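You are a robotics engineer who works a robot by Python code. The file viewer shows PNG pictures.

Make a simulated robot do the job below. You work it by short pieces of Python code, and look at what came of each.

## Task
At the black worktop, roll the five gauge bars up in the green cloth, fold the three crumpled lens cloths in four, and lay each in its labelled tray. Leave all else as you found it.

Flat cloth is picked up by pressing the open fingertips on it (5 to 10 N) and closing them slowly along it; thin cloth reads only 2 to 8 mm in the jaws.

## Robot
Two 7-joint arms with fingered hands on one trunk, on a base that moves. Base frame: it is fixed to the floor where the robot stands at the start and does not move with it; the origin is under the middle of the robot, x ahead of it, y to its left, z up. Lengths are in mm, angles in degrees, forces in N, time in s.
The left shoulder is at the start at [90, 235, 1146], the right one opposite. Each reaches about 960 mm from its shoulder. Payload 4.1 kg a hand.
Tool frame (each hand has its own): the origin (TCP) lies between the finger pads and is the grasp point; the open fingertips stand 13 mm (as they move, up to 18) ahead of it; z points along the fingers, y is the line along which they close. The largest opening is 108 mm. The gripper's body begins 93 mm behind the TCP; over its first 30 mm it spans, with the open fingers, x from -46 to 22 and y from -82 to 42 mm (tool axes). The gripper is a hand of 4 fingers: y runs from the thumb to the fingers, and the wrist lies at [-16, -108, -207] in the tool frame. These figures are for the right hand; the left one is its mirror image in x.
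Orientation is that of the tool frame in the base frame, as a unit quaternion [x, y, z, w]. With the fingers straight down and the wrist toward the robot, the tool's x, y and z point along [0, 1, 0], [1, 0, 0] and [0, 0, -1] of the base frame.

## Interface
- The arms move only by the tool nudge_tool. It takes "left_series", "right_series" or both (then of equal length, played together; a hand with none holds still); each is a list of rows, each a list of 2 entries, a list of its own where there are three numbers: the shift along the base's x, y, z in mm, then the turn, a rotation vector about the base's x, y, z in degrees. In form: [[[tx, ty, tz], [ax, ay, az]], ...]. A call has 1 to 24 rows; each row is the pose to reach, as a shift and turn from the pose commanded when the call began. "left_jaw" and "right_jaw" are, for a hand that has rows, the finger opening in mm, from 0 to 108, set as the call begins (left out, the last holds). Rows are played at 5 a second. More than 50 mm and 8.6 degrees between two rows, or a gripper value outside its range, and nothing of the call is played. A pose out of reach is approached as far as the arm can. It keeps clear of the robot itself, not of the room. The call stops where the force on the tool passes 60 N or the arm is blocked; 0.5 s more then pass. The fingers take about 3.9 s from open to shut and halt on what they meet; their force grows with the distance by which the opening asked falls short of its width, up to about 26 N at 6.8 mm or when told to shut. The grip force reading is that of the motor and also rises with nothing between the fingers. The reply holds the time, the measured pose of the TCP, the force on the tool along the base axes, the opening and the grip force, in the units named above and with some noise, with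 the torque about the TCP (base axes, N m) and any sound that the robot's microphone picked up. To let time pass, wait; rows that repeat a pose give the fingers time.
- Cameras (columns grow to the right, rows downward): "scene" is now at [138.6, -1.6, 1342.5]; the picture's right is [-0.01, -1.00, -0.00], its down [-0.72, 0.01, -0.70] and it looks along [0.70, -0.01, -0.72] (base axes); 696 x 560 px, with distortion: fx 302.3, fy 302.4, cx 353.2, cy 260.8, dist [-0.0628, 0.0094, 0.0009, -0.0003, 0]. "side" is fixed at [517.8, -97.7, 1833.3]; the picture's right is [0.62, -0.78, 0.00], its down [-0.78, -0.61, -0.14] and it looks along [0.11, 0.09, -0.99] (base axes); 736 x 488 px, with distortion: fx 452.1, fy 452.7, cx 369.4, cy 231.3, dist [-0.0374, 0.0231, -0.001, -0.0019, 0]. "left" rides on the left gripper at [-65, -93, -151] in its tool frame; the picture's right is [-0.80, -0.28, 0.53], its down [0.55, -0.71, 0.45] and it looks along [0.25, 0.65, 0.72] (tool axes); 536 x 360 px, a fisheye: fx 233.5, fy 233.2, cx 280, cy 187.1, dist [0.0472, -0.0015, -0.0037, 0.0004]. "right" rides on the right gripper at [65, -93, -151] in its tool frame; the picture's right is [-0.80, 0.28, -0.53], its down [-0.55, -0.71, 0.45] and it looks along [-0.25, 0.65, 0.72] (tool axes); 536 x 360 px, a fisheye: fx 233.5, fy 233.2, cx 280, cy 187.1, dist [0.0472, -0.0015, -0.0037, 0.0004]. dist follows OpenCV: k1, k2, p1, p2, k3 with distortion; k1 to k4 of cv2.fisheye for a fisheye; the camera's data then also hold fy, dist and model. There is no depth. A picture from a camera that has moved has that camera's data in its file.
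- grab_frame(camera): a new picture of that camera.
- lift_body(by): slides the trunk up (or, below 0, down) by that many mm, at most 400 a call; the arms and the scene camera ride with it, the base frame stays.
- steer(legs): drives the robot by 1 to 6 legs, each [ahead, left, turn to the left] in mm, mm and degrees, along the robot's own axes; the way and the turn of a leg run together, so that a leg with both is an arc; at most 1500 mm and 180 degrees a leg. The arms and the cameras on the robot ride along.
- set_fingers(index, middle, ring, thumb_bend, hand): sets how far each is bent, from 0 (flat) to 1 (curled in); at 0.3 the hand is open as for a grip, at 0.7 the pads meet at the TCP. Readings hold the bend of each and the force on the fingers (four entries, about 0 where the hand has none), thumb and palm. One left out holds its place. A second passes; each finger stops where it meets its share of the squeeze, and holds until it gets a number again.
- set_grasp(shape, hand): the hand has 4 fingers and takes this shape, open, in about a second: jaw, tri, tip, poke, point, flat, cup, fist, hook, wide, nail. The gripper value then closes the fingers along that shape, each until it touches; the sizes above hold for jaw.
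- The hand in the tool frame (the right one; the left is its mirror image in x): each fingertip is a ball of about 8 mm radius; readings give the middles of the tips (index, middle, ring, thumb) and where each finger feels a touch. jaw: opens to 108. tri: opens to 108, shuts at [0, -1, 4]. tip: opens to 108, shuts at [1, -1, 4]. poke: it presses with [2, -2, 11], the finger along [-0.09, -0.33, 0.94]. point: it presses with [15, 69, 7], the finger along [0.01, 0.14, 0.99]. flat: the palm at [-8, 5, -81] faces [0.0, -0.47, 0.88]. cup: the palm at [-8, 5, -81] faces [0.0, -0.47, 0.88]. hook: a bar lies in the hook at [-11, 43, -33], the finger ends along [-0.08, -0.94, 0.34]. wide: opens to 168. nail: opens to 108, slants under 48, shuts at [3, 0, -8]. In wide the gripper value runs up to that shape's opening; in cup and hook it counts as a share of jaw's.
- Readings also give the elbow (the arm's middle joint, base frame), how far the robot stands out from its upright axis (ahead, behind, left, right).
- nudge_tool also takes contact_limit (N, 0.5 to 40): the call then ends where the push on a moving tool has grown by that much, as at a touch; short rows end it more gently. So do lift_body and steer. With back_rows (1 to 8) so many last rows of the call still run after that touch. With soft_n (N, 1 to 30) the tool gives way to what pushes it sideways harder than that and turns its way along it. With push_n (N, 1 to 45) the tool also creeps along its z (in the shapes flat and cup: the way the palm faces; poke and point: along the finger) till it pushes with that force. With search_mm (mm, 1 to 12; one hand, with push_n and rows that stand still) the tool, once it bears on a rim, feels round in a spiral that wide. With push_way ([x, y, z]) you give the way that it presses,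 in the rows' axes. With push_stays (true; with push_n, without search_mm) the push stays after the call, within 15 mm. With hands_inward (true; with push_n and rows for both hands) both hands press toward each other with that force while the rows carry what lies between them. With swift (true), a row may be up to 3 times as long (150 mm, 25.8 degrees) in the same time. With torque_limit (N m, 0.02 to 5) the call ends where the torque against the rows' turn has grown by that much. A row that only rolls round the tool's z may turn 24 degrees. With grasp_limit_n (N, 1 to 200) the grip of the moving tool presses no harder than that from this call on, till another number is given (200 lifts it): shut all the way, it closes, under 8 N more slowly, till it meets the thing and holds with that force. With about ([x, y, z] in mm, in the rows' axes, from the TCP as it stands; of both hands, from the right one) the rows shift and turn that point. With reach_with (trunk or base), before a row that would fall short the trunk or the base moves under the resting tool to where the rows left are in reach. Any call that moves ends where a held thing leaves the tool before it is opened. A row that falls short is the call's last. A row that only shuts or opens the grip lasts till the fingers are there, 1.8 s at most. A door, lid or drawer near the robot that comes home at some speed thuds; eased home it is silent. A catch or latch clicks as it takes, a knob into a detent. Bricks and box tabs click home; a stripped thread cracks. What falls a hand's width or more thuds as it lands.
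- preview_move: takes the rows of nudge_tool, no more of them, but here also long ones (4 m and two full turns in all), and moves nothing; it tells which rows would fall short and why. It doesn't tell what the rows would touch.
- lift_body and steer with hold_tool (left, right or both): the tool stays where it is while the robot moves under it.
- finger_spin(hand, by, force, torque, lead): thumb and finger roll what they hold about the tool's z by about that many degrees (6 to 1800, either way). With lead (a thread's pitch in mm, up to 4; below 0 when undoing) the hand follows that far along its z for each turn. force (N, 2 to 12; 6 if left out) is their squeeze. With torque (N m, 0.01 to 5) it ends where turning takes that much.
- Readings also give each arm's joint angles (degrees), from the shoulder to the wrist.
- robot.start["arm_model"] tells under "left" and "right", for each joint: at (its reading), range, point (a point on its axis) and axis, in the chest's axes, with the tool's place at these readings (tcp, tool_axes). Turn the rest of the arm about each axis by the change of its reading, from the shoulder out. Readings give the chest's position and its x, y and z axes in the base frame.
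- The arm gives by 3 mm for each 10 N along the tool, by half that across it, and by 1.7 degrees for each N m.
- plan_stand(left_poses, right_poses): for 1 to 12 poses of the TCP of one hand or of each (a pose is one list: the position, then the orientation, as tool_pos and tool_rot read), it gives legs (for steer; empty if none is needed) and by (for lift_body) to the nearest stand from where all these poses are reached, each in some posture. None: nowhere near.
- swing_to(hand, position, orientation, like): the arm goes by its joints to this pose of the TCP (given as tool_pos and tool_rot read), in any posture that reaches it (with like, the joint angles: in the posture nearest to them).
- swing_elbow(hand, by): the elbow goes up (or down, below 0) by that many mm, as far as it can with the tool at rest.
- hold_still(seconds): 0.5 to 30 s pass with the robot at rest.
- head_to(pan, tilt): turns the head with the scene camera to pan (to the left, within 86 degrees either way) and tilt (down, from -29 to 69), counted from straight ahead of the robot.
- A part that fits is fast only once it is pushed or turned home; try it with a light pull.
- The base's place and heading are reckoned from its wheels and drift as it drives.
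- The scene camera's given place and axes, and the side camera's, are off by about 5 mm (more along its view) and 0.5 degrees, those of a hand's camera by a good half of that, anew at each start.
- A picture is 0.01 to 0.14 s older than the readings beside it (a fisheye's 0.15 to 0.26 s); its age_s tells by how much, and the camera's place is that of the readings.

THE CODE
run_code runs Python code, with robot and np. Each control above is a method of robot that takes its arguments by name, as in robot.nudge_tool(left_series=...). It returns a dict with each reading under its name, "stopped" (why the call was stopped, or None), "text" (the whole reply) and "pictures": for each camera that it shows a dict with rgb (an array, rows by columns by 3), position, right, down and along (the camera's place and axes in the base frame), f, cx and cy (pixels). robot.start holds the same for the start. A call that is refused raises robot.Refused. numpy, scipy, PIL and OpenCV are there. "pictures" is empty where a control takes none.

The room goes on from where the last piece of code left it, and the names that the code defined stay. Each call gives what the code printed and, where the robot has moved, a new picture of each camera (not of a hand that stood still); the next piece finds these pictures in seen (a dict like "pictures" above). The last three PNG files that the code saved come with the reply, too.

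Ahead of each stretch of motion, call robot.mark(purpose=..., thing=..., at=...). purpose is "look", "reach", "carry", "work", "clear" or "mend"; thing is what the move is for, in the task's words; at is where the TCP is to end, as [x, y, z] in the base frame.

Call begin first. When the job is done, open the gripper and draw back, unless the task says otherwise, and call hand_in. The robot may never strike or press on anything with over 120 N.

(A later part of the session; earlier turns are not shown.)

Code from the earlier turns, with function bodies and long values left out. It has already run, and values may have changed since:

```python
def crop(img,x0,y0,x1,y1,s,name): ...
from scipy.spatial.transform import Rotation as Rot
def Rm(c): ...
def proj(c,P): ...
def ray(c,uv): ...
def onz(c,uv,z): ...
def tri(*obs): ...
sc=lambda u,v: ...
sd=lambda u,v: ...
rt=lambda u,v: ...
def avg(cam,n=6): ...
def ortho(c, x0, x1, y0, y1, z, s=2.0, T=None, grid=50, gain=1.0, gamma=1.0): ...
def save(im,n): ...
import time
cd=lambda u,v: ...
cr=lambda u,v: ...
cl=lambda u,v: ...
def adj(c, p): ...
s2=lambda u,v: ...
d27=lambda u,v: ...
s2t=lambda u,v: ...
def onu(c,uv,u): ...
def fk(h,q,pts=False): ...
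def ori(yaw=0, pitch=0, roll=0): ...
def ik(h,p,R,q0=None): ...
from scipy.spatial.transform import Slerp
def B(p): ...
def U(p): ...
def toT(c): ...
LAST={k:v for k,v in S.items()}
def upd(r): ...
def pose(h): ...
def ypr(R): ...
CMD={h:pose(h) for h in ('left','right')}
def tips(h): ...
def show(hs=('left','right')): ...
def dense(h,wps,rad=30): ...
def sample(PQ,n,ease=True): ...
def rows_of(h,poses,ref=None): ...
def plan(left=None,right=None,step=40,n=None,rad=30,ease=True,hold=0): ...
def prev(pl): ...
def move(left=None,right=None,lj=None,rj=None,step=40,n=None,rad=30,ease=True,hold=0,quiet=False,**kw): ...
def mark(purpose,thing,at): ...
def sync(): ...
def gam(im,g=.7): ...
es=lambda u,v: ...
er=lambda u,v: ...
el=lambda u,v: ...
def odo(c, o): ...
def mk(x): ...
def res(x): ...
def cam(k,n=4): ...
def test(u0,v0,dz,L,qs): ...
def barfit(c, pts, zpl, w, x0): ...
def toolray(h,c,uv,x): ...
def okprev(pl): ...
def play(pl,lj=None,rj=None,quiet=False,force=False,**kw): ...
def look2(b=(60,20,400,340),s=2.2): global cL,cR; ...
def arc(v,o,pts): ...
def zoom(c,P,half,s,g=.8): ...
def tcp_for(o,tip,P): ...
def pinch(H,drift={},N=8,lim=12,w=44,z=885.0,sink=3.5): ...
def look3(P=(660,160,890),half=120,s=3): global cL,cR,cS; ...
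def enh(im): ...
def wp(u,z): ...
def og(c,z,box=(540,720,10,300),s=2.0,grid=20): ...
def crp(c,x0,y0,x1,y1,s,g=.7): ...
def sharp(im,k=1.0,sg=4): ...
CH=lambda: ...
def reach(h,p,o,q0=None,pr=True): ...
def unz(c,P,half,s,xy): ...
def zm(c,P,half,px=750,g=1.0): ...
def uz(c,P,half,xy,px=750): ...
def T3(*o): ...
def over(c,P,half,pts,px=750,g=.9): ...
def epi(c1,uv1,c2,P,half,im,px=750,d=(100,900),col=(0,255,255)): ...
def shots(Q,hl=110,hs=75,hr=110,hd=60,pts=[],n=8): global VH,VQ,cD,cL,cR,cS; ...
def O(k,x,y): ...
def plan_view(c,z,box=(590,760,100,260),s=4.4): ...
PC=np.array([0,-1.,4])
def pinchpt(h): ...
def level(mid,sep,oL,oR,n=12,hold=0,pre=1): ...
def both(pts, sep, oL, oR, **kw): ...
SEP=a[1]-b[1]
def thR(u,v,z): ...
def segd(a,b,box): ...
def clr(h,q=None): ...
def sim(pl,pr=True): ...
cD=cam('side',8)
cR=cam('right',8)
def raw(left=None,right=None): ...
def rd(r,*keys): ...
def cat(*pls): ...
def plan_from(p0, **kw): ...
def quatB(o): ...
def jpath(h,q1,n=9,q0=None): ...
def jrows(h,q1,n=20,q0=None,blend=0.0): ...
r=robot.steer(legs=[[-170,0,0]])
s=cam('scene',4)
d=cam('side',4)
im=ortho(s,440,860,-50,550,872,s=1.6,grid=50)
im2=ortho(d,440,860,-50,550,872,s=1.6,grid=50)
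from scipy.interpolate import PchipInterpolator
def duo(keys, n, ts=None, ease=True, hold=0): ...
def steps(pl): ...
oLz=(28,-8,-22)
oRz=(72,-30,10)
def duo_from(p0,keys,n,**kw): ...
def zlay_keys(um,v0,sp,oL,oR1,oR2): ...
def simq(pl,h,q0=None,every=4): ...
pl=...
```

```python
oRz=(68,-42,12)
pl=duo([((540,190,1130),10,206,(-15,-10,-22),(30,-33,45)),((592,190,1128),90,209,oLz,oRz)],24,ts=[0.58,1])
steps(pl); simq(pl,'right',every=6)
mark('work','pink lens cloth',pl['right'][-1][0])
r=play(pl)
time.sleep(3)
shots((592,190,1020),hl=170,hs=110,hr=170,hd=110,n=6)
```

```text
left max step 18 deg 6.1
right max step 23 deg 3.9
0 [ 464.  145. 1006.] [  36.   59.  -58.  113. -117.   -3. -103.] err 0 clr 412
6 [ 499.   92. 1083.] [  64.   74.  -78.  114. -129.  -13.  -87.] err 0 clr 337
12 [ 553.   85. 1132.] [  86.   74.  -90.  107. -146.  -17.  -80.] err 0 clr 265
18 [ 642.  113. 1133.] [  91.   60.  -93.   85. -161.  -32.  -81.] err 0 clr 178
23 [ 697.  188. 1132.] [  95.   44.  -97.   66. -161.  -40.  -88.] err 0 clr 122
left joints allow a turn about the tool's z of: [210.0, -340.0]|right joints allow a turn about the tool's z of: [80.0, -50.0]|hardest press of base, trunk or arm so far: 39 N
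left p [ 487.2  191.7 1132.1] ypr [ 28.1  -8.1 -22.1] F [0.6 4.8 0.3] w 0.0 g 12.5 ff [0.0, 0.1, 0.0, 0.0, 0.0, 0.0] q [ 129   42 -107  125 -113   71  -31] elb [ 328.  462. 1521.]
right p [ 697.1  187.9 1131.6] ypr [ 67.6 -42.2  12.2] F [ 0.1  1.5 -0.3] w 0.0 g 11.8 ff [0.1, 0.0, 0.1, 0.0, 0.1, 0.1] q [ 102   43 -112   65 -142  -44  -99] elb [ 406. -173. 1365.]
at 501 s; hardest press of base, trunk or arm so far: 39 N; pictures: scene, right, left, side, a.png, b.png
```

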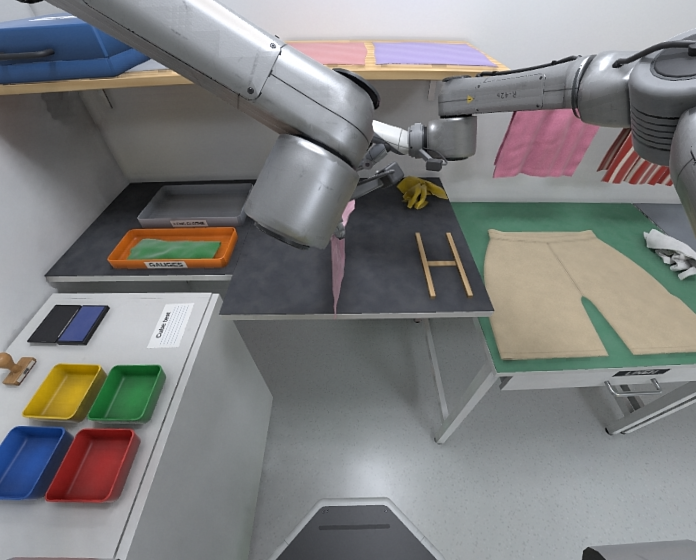

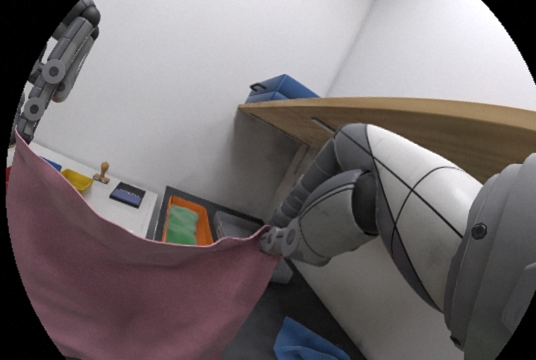

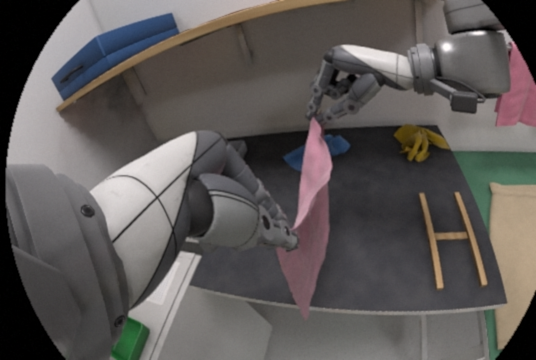

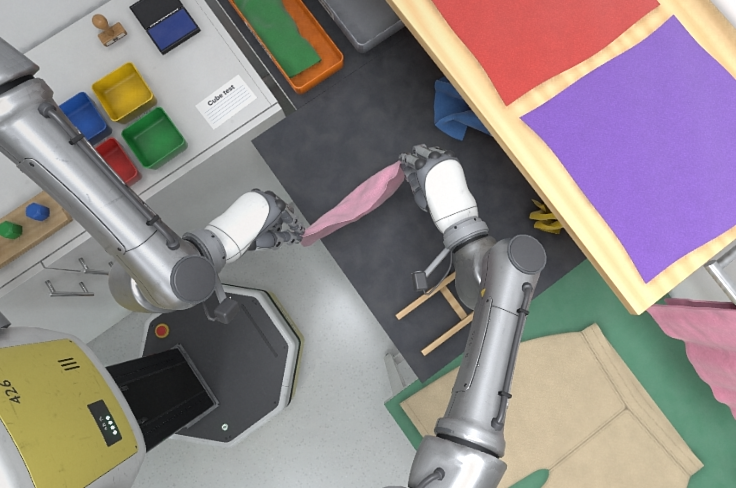

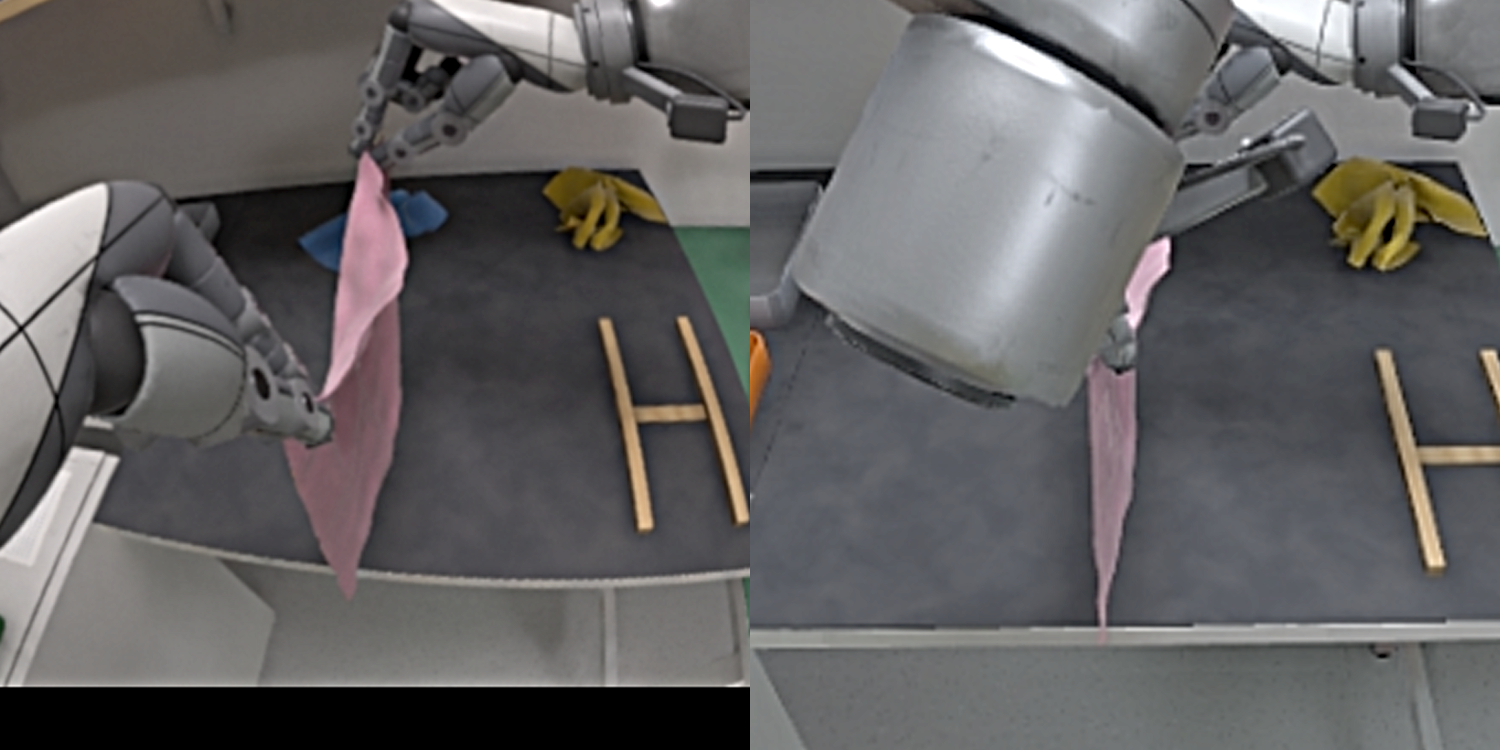

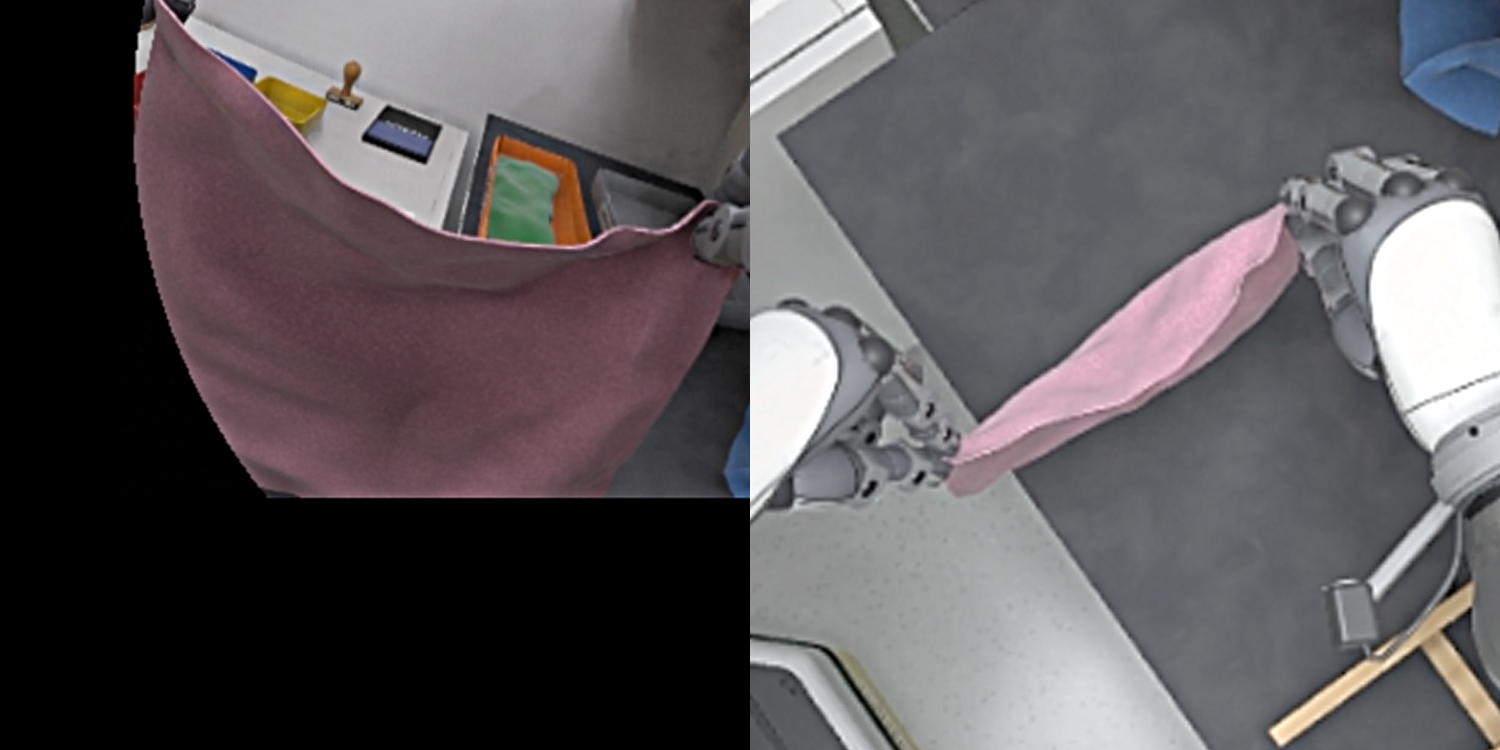

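```python
nb=T3(O('L',350,598),O('S',1103,643),O('D',957,495))
print('near bottom',nb, pinchpt('left'),pinchpt('right'))
F0=np.array(LAST['left_contact_force']),np.array(LAST['right_contact_force'])
pl=duo([((592,190,1122),90,218,oLz,oRz)],4,hold=1)
r=play(pl)
time.sleep(2)
shots((592,190,1000),hl=170,hs=110,hr=170,hd=110,n=6)
```

```text
[475.8 207.4 899.7] [1.4 1.2 2.5]
near bottom [475.8 207.4 899.7] [ 487.5  190.  1128. ] [ 696.5  190.  1128. ]
left joints allow a turn about the tool's z of: [210.0, -330.0]|right joints allow a turn about the tool's z of: [80.0, -50.0]|hardest press of base, trunk or arm so far: 39 N
left p [ 482.6  191.6 1126.1] ypr [ 28.   -8.1 -22. ] F [-0.7  3.4  1.9] w 0.0 g 12.3 ff [0.0, 0.0, 0.1, 0.0, 0.0, 0.0] q [ 129   42 -107  126 -113   72  -29] elb [ 331.  458. 1519.]
right p [ 701.   188.5 1125.5] ypr [ 67.6 -42.2  12.2] F [0.2 1.7 0. ] w 0.0 g 12.5 ff [0.0, 0.0, 0.0, 0.1, 0.0, 0.0] q [ 102   42 -112   64 -143  -45  -99] elb [ 408. -170. 1359.]
at 502 s; hardest press of base, trunk or arm so far: 39 N; pictures: scene, right, left, side, a.png, b.png
```

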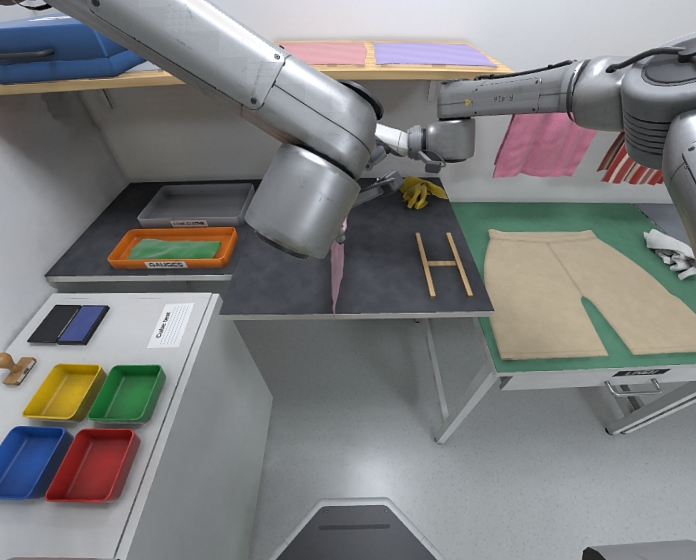

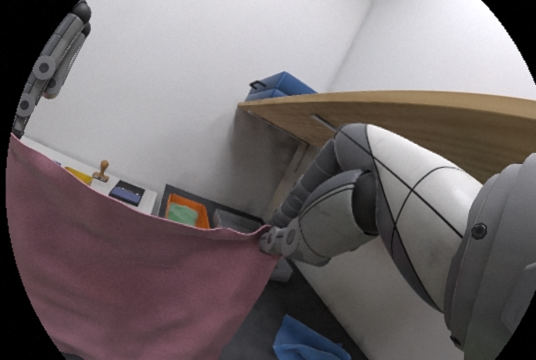

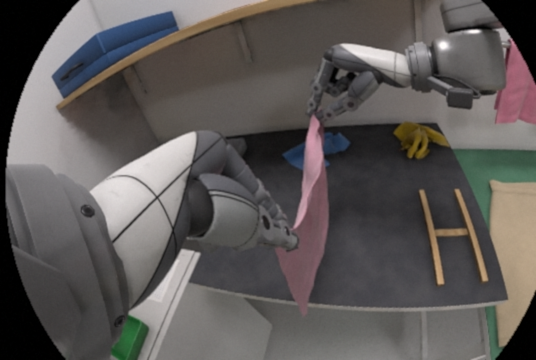

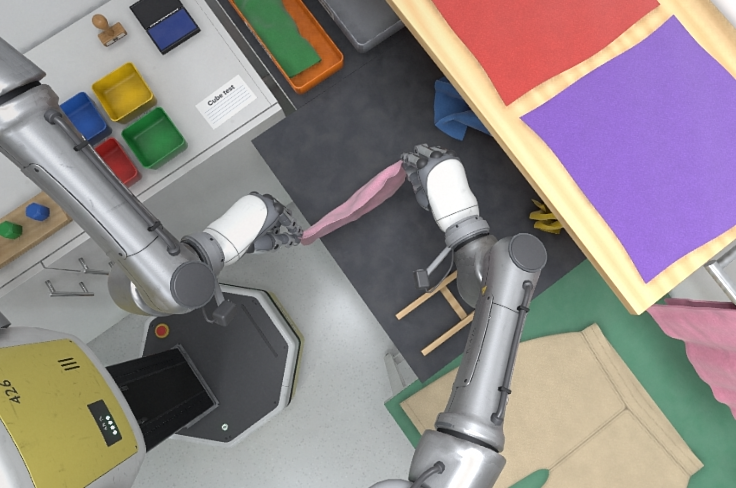

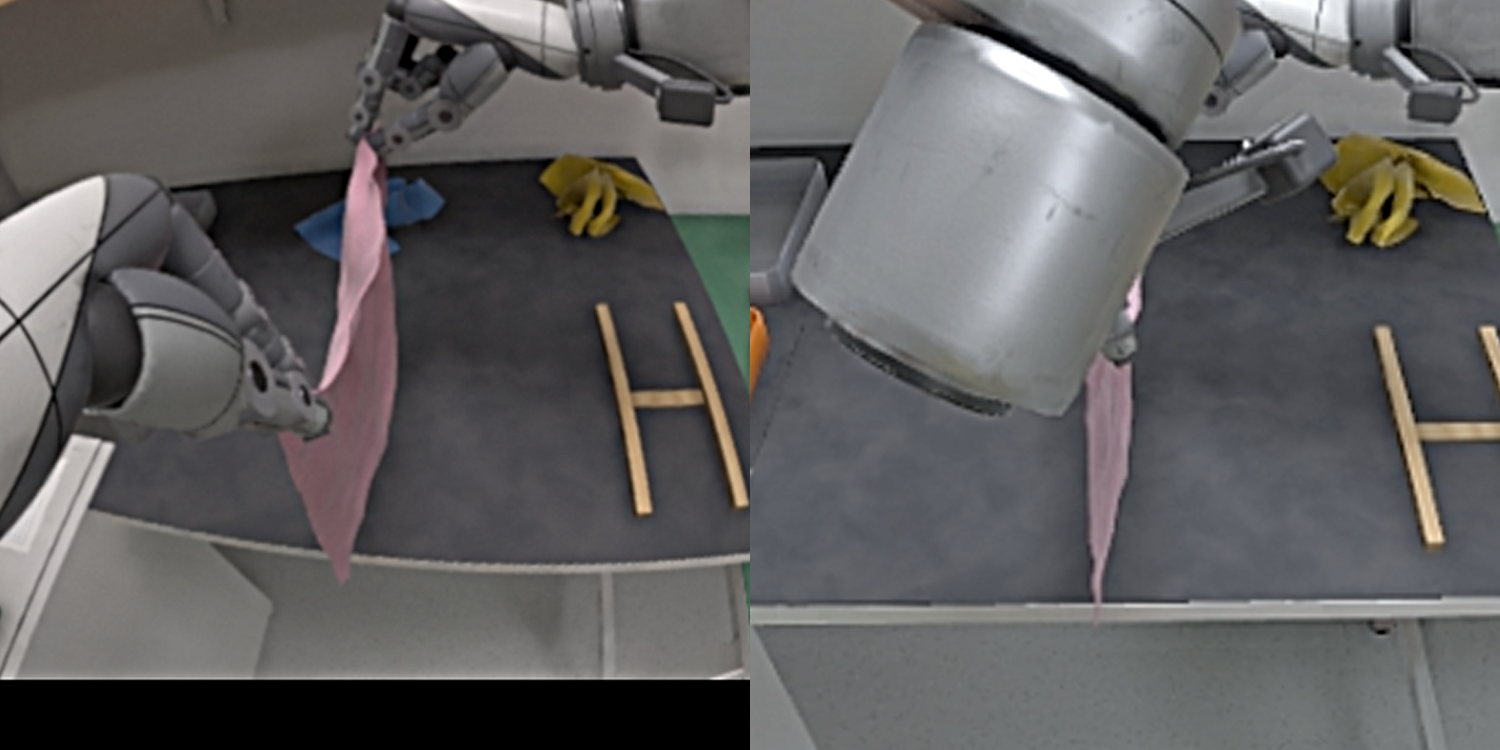

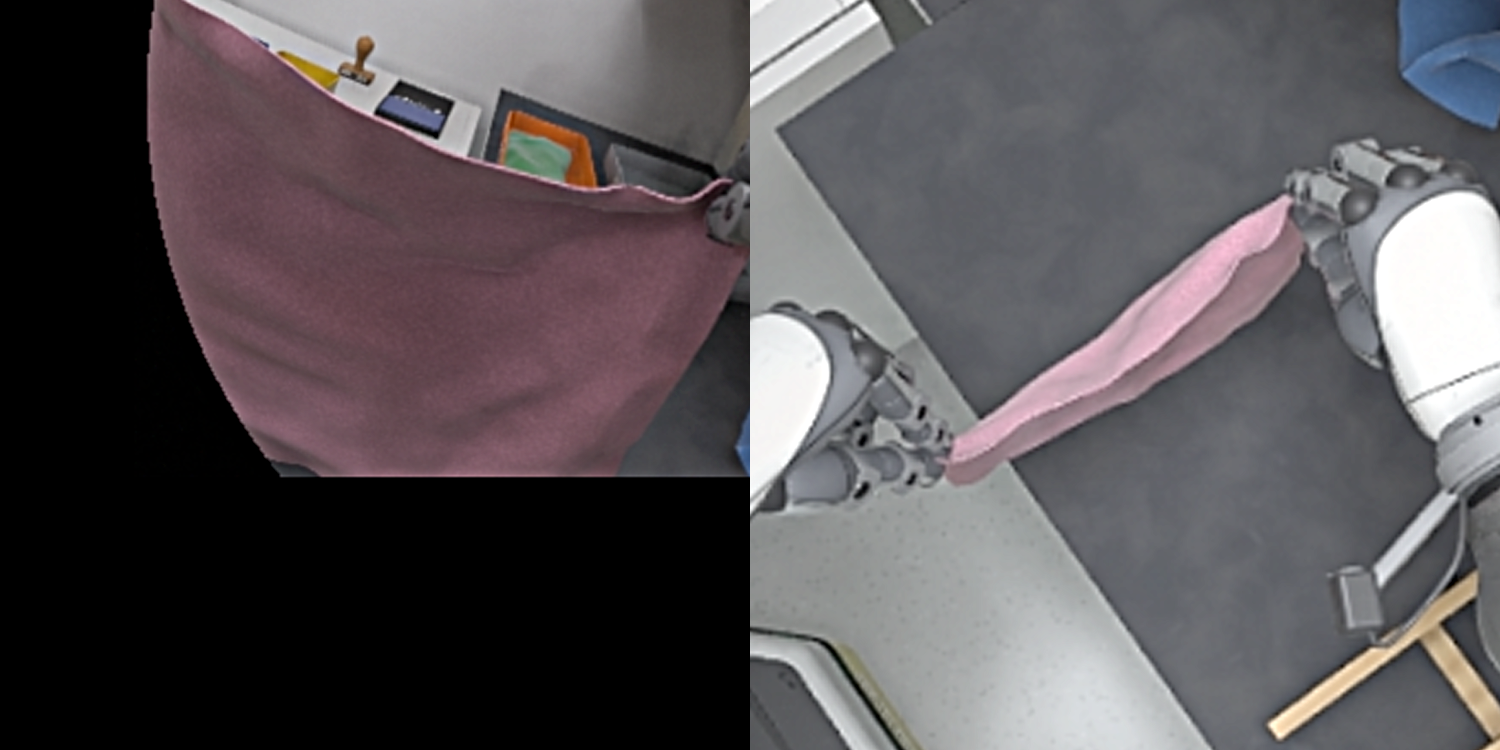

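```python
SP=219
oRm=(70,-30,12)
pl=duo([((592,193,1100),90,SP,oLz,oRz),((592,262,1037),90,SP,oLz,(69,-36,12)),((592,342,964),90,SP,oLz,oRm)],18,ts=[25,25+93,25+93+108])
steps(pl); sim(pl)
mark('work','pink lens cloth',pl['right'][-1][0])
r=play(pl)
time.sleep(1)
shots((592,260,900),hl=150,hs=75,hr=170,hd=90,n=8)
```

```text
left max step 16 deg 0.0
right max step 16 deg 1.0
left min shelf clearance of arm axis 332 ik err 0 end q [ 108   51 -124  136 -150   73  -17] elbow [ 372.  556. 1406.] lowest elbow 1406
right min shelf clearance of arm axis 129 ik err 0 end q [  94   11 -116   35 -151  -43  -87] elbow [ 429.    7. 1249.] lowest elbow 1249
left joints allow a turn about the tool's z of: [20.0, -360.0]|right joints allow a turn about the tool's z of: [60.0, -10.0]|hardest press of base, trunk or arm so far: 39 N
left p [482.8 343.4 967.7] ypr [ 28.   -8.1 -22. ] F [-1.7  1.5 -0.2] w 0.0 g 11.9 ff [0.1, 0.0, 0.0, 0.0, 0.0, 0.0] q [ 108   51 -123  137 -150   74  -17] elb [ 369.  557. 1405.]
right p [702.4 340.6 968.1] ypr [ 69.9 -30.   12. ] F [-0.   2.2 -0.8] w 0.0 g 11.8 ff [0.1, 0.0, 0.0, 0.1, 0.0, 0.1] q [  95   12 -119   37 -146  -42  -90] elb [ 430.    5. 1260.]
at 507 s; hardest press of base, trunk or arm so far: 39 N; pictures: scene, right, left, side, a.png, b.png
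```

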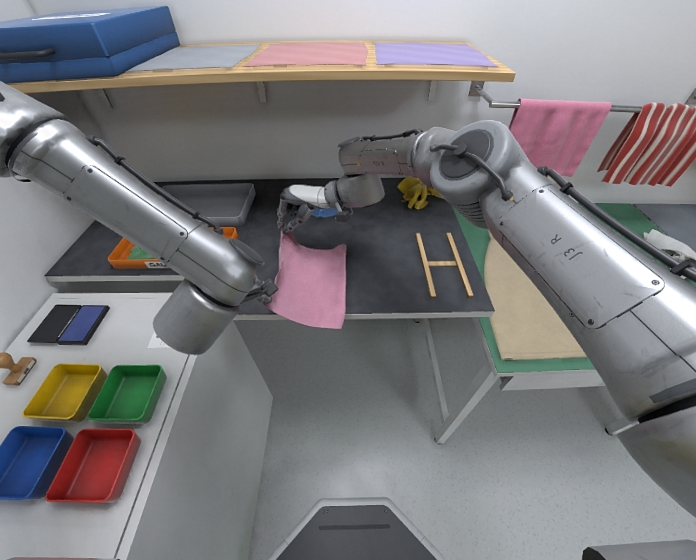

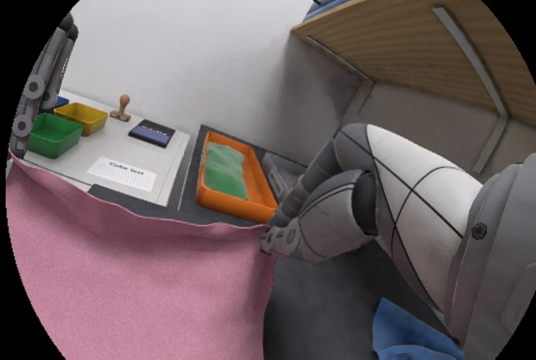

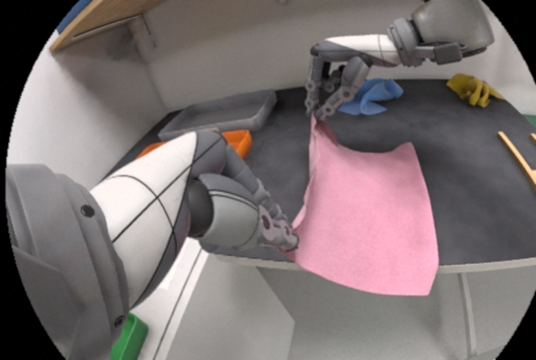

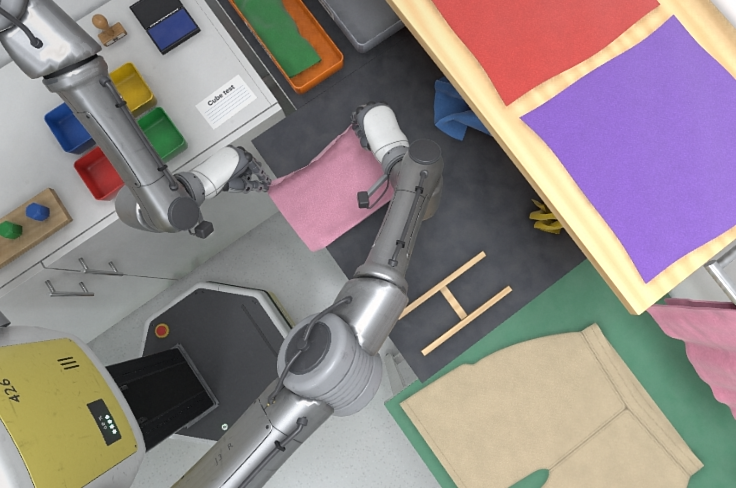

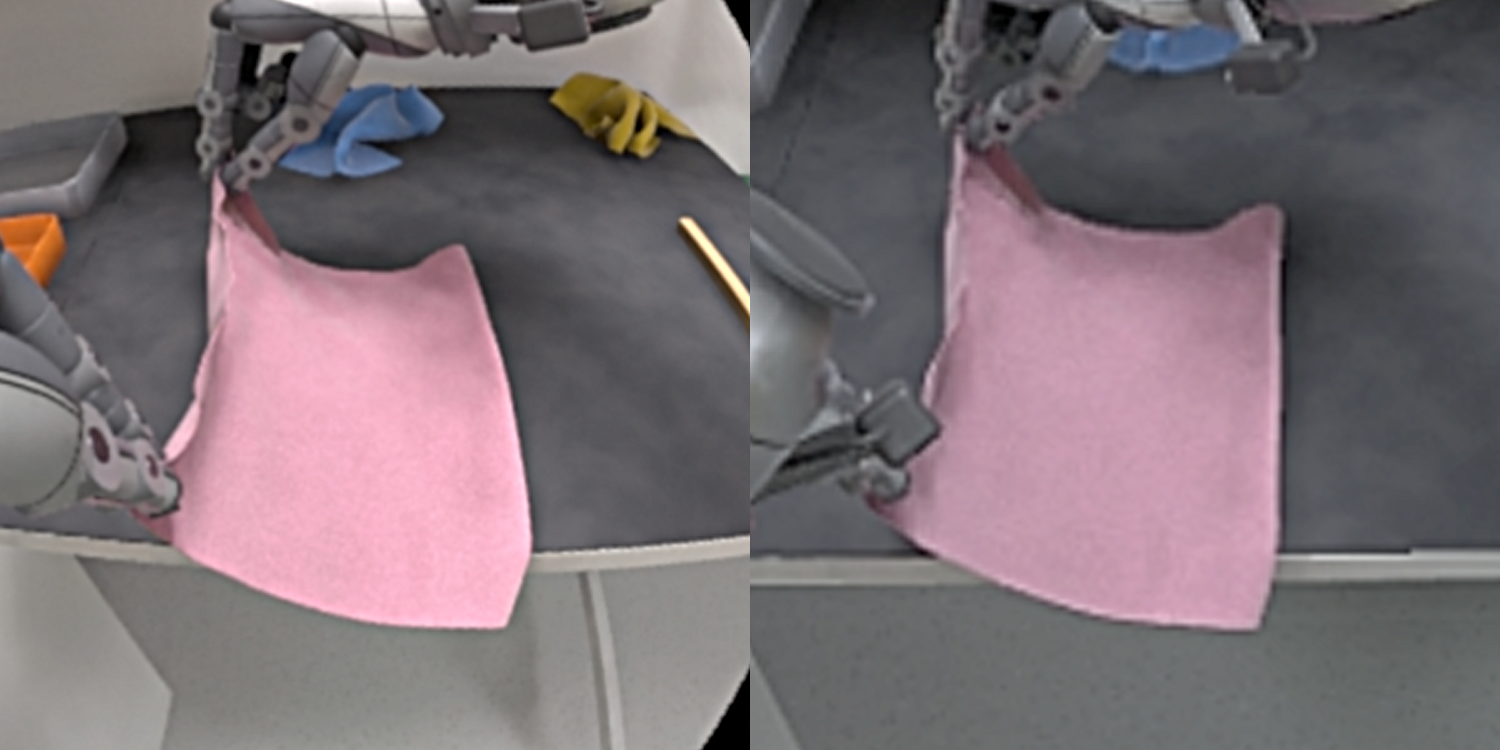

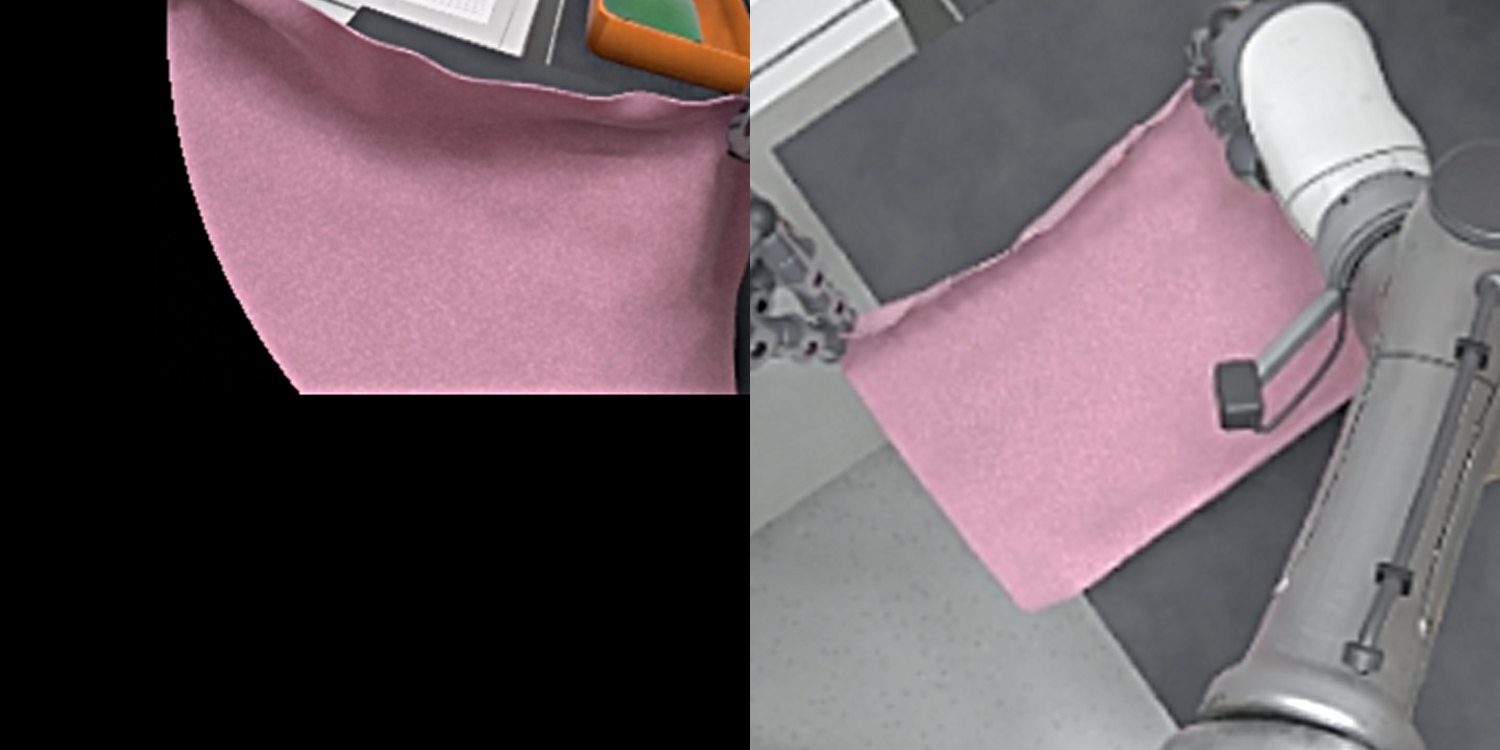

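```python
nb=T3(O('L',507,627),O('S',1260,629),O('D',1030,612))
fb=T3(O('L',464,246),O('S',1281,210))
print('edge pts',onz(*O('S',1280,540),874),onz(*O('S',1280,400),874),onz(*O('S',1280,280),875),onz(*O('D',1083,592),874),onz(*O('D',1340,408),874))
print('far side',T3(O('L',395,270),O('S',1190,232)))
print('near side',onz(*O('D',900,450),890))
print(pinchpt('left'),pinchpt('right'))
```

```text
[481.3 195.9 848.6] [2.3 1.2 1.6]
[720.6 186.2 889.6] [0.9 0.9]
edge pts [513.4 185.8 874. ] [597.2 186.1 874. ] [680.2 186.4 875. ] [511.4 185.8 874. ] [674.4 186.7 874. ]
[716.8 235.5 875.4] [0.9 0.9]
far side [716.8 235.5 875.4]
near side [477.5 297.  890. ]
[482.5 342.  964. ] [701.5 342.  964. ]
at 507 s; hardest press of base, trunk or arm so far: 39 N; pictures: none, as the robot has not moved
```

```python
oRe=(74,-15,12)
pl=duo([((593,305,966),90,SP,oLz,oRm),((593,258,950),90,SP,oLz,(71,-26,12)),((593,223,916),90,SP,oLz,(73,-20,12)),((593,197,887),90,SP,oLz,oRe)],18,ts=[37,87,136,180])
steps(pl); sim(pl)
mark('work','pink lens cloth',pl['right'][-1][0])
r=play(pl)
time.sleep(0.5)
print(tips('left'),tips('right'))
shots((592,250,880),hl=150,hs=70,hr=170,hd=85,n=8)
```

```text
left max step 12 deg 0.0
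right max step 12 deg 1.5
left min shelf clearance of arm axis 339 ik err 0 end q [  98   25 -114  120 -143   83  -13] elbow [ 433.  409. 1310.] lowest elbow 1310
right min shelf clearance of arm axis 190 ik err 0 end q [  90   14 -129   30 -156  -56  -83] elbow [ 433.  -25. 1226.] lowest elbow 1226
left joints allow a turn about the tool's z of: [30.0, -250.0]|right joints allow a turn about the tool's z of: [50.0, -10.0]|hardest press of base, trunk or arm so far: 39 N
left p [483.3 198.6 891.2] ypr [ 28.   -8.1 -22. ] F [-0.9  0.8  1.1] w 0.0 g 12.1 ff [0.1, 0.0, 0.1, 0.0, 0.0, 0.0] q [  99   25 -114  120 -143   83  -12] elb [ 430.  408. 1312.]
right p [703.6 196.8 890.8] ypr [ 73.8 -14.9  11.8] F [-0.4  2.1  0.7] w 0.0 g 11.9 ff [0.0, 0.0, 0.1, 0.0, 0.0, 0.1] q [  92   16 -129   35 -156  -53  -85] elb [ 435.  -32. 1239.]
[[490.  197.6 888.1]
 [460.1 222.5 946.3]
 [448.6 240.  945.5]
 [480.8 193.7 886.6]] [[702.3 202.2 888.7]
 [719.4 174.1 947.7]
 [736.8 165.9 952.7]
 [699.8 190.2 884. ]]
at 512 s; hardest press of base, trunk or arm so far: 39 N; pictures: scene, right, left, side, a.png, b.png
```

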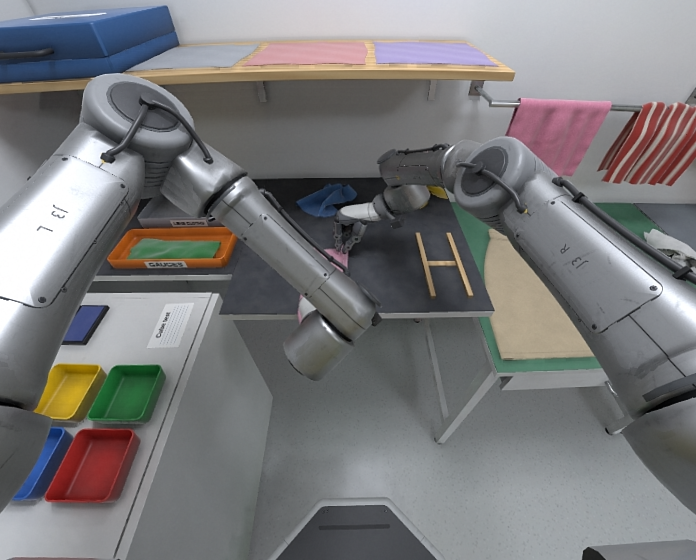

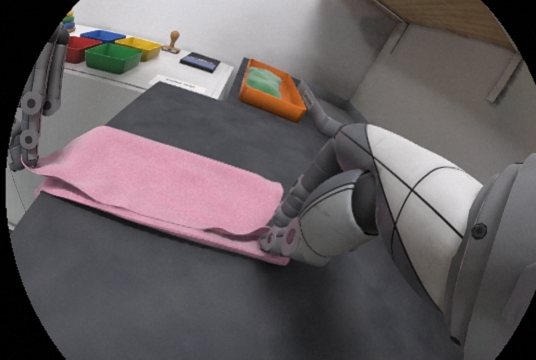

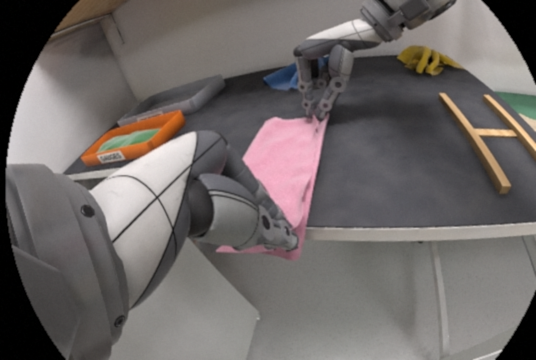

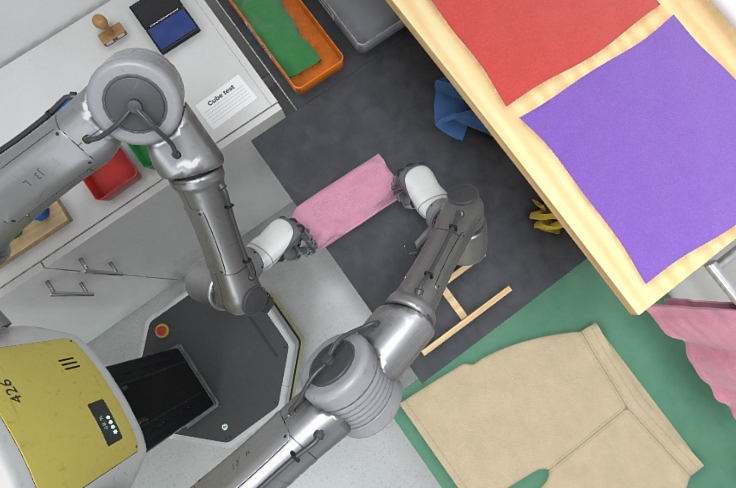

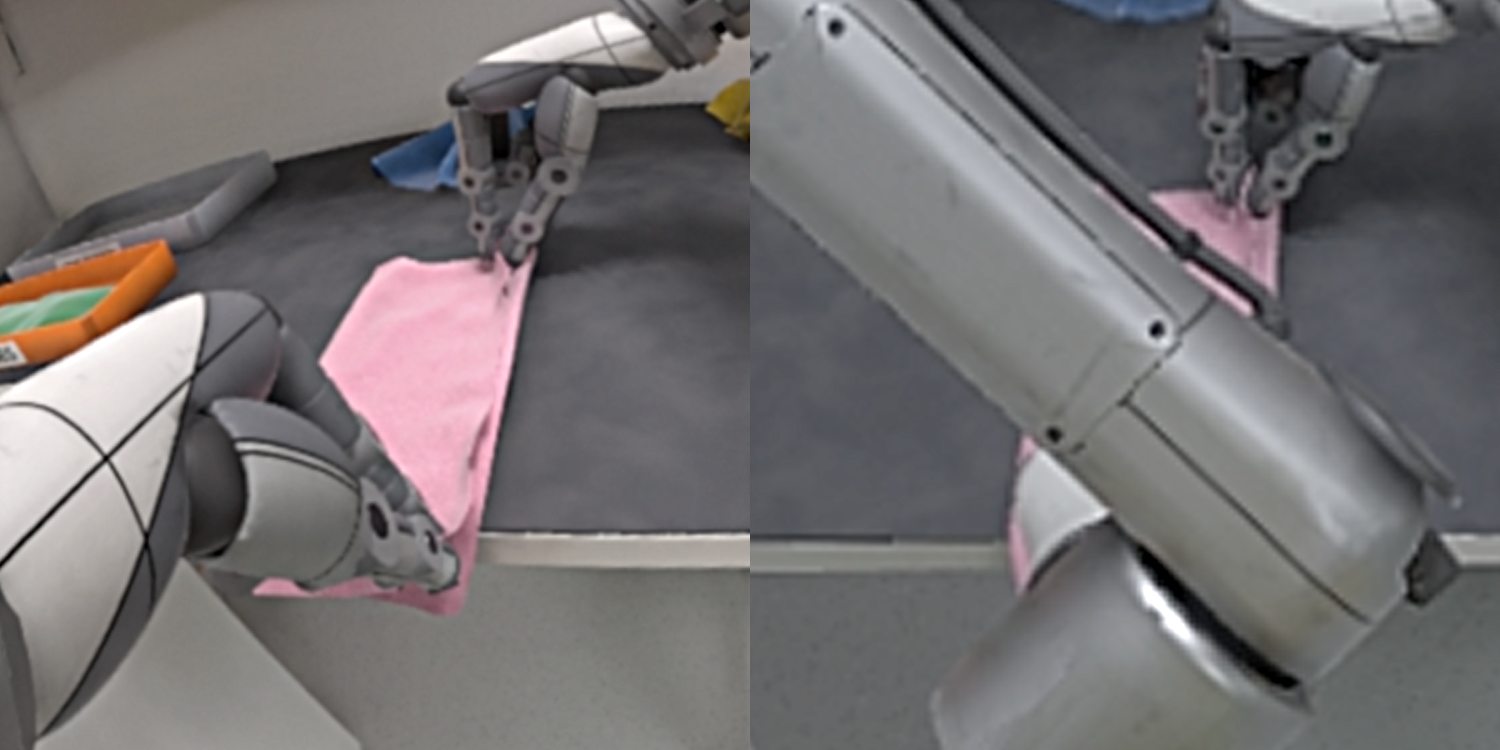

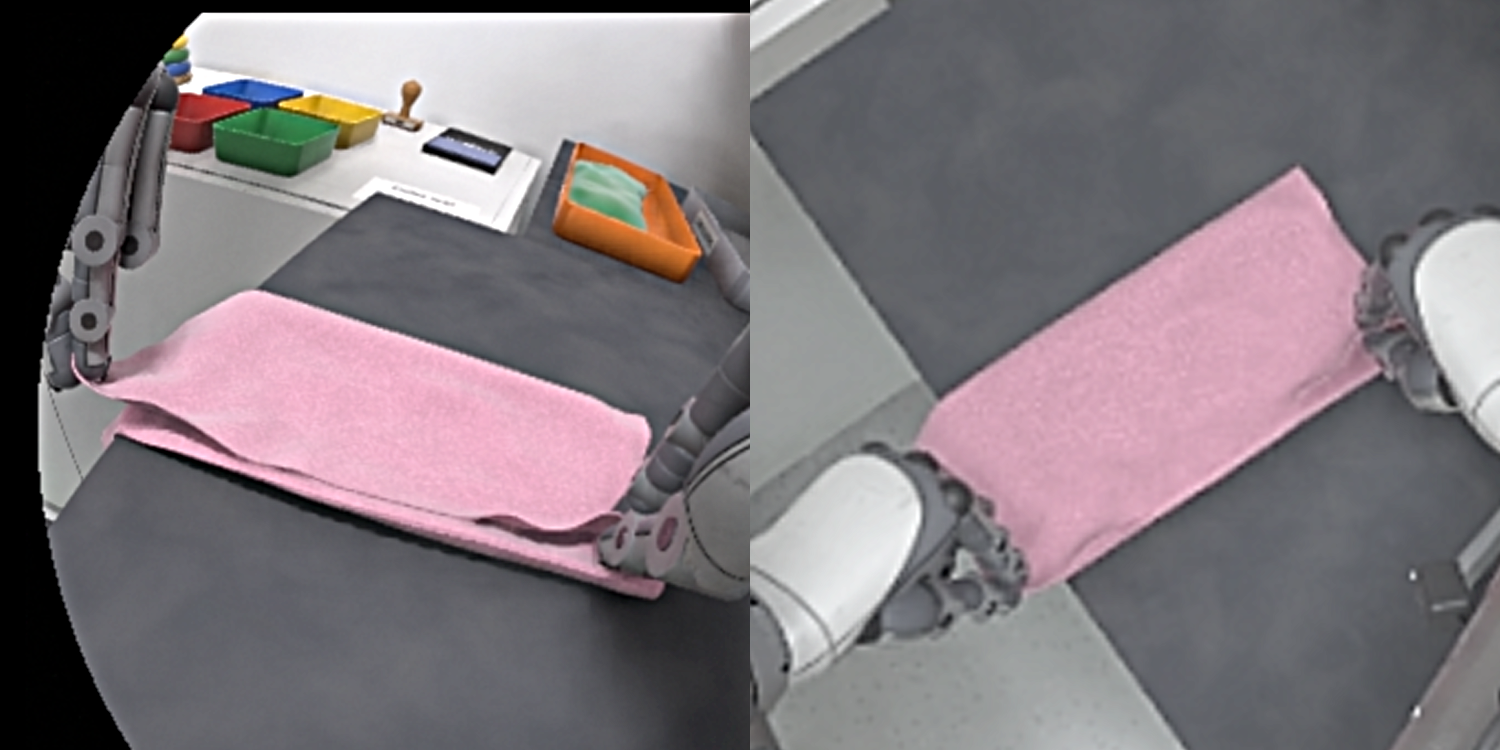

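```python
im=ortho(cD,450,750,150,350,876,s=3.5,grid=20); im2=ortho(cR,450,750,150,350,876,s=3.5,grid=20)
save(np.hstack([im,im2]),'a.png')
```

```text
at 512 s; hardest press of base, trunk or arm so far: 39 N; pictures: a.png
```

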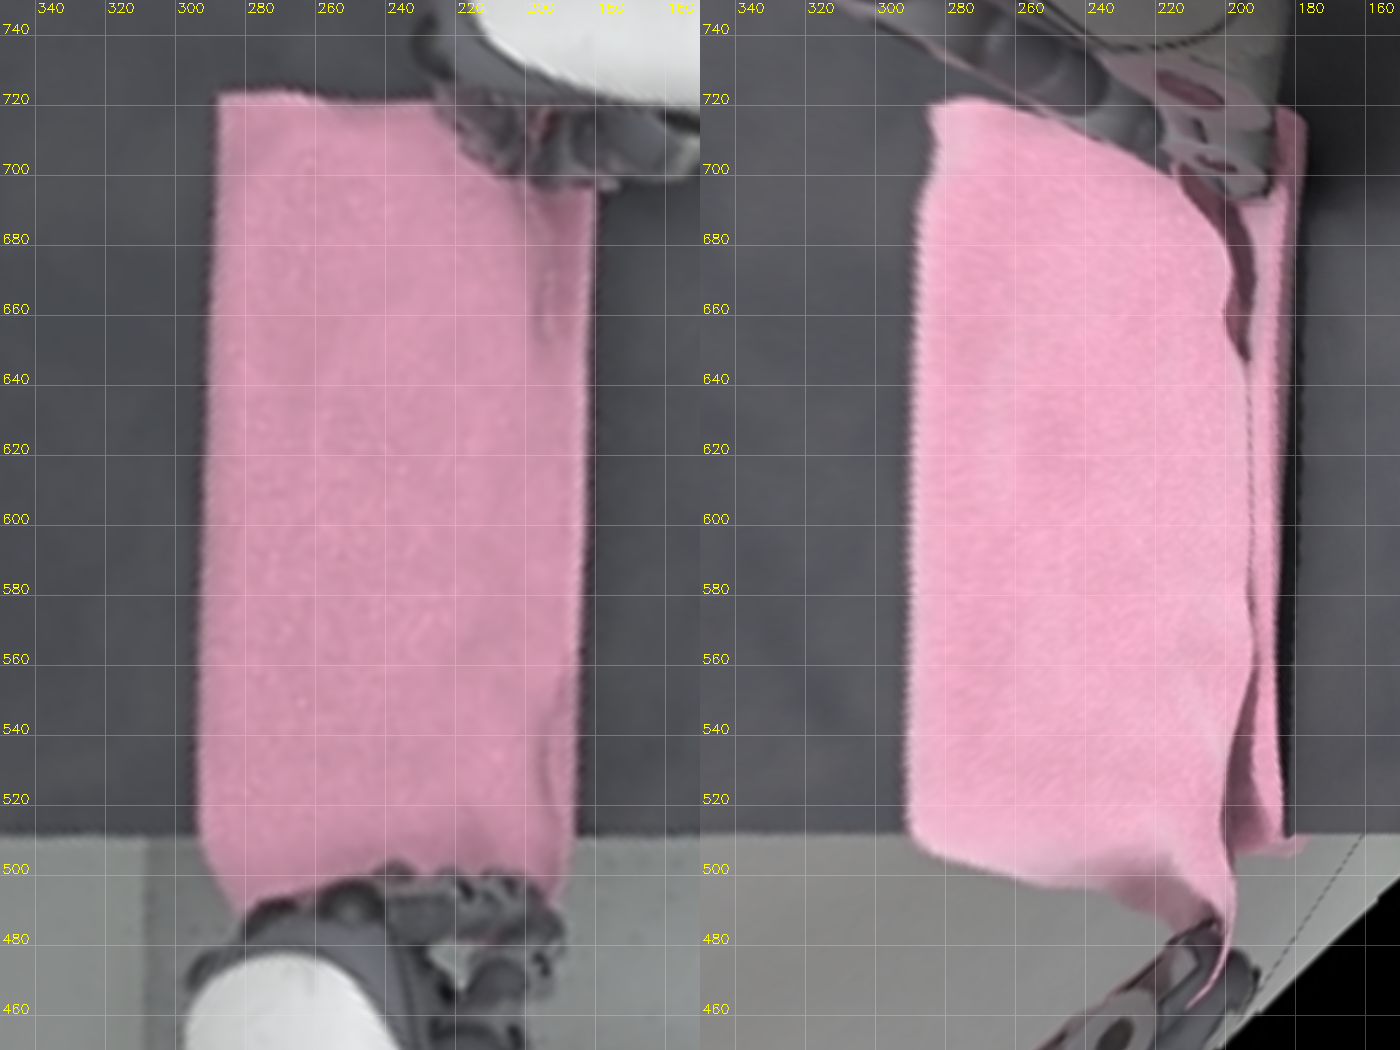

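```python
pl=duo([((593,191,888.5),90,SP,oLz,oRe)],2)
r=play(pl,quiet=True)
a=CMD['left'][0].copy(); b=CMD['right'][0].copy()
p0=raw(left=[(a+np.array([-1,-0.5,1.2])*i,oLz) for i in range(1,5)],right=[(b+np.array([0.5,-1.5,1.5])*i,oRe) for i in range(1,5)])
p1=plan_from(p0,left=[(a+np.array([-8,-2,45]),oLz),((425,250,935),(0,-45,-20))],right=[(b+np.array([2,-10,50]),oRe),((660,70,1010),(45,-25,25))],n=14,rad=25)
pl=cat(p0,p1); steps(pl); sim(pl); print(okprev(pl))
mark('clear','pink lens cloth',(425,250,935))
r=play(pl,lj=40,rj=30)
time.sleep(1.5)
shots((500,240,865),hl=110,hs=60,hr=70,hd=60,n=8)
```

```text
left max step 18 deg 4.4
right max step 16 deg 3.1
left min shelf clearance of arm axis 339 ik err 34 end q [ 111   -8 -144  136 -155  112   16] elbow [ 376.  199. 1309.] lowest elbow 1303
right min shelf clearance of arm axis 170 ik err 0 end q [ 101   49 -126   76 -136  -36  -94] elbow [ 388. -223. 1358.] lowest elbow 1231
PREVIEW: left hand would fall short: row 16, 17, 18 (row 16: the arm would meet the robot's body; short by 8.0 mm and 5.0 degrees; another posture of the arm reaches the last pose; with reach_with the robot looks for a place from which the rows are in reach)
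left fingertips at the last pose, as now bent (base frame): [[487.0, 119.0, 936.0], [450.0, 165.0, 974.0], [454.0, 185.0, 973.0], [480.0, 122.0, 928.0]]
right fingertips at the last pose, as now bent (base frame): [[660.0, -108.0, 1009.0], [653.0, -156.0, 1057.0], [661.0, -174.0, 1056.0], [650.0, -114.0, 1003.0]]
False
PREVIEW: left hand would fall short: row 16, 17, 18 (row 16: the arm would meet the robot's body; short by 8.0 mm and 5.0 degrees; another posture of the arm reaches the last pose; with reach_with the robot looks for a place from which the rows are in reach)
left fingertips at the last pose, as now bent (base frame): [[487.0, 119.0, 936.0], [450.0, 165.0, 974.0], [454.0, 185.0, 973.0], [480.0, 122.0, 928.0]]
right fingertips at the last pose, as now bent (base frame): [[660.0, -108.0, 1009.0], [653.0, -156.0, 1057.0], [661.0, -174.0, 1056.0], [650.0, -114.0, 1003.0]]
Traceback (most recent call last):
  File "code197", line 9, in <module>
    r=play(pl,lj=40,rj=30)
  File "code41", line 11, in play
    if not force and not okprev(pl): raise RuntimeError('not in reach; nothing moved')
                                     ^^^^^^^^^^^^^^^^^^^^^^^^^^^^^^^^^^^^^^^^^^^^^^^^^
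RuntimeError: not in reach; nothing moved
at 513 s; hardest press of base, trunk or arm so far: 39 N; pictures: scene, right, left, side
```

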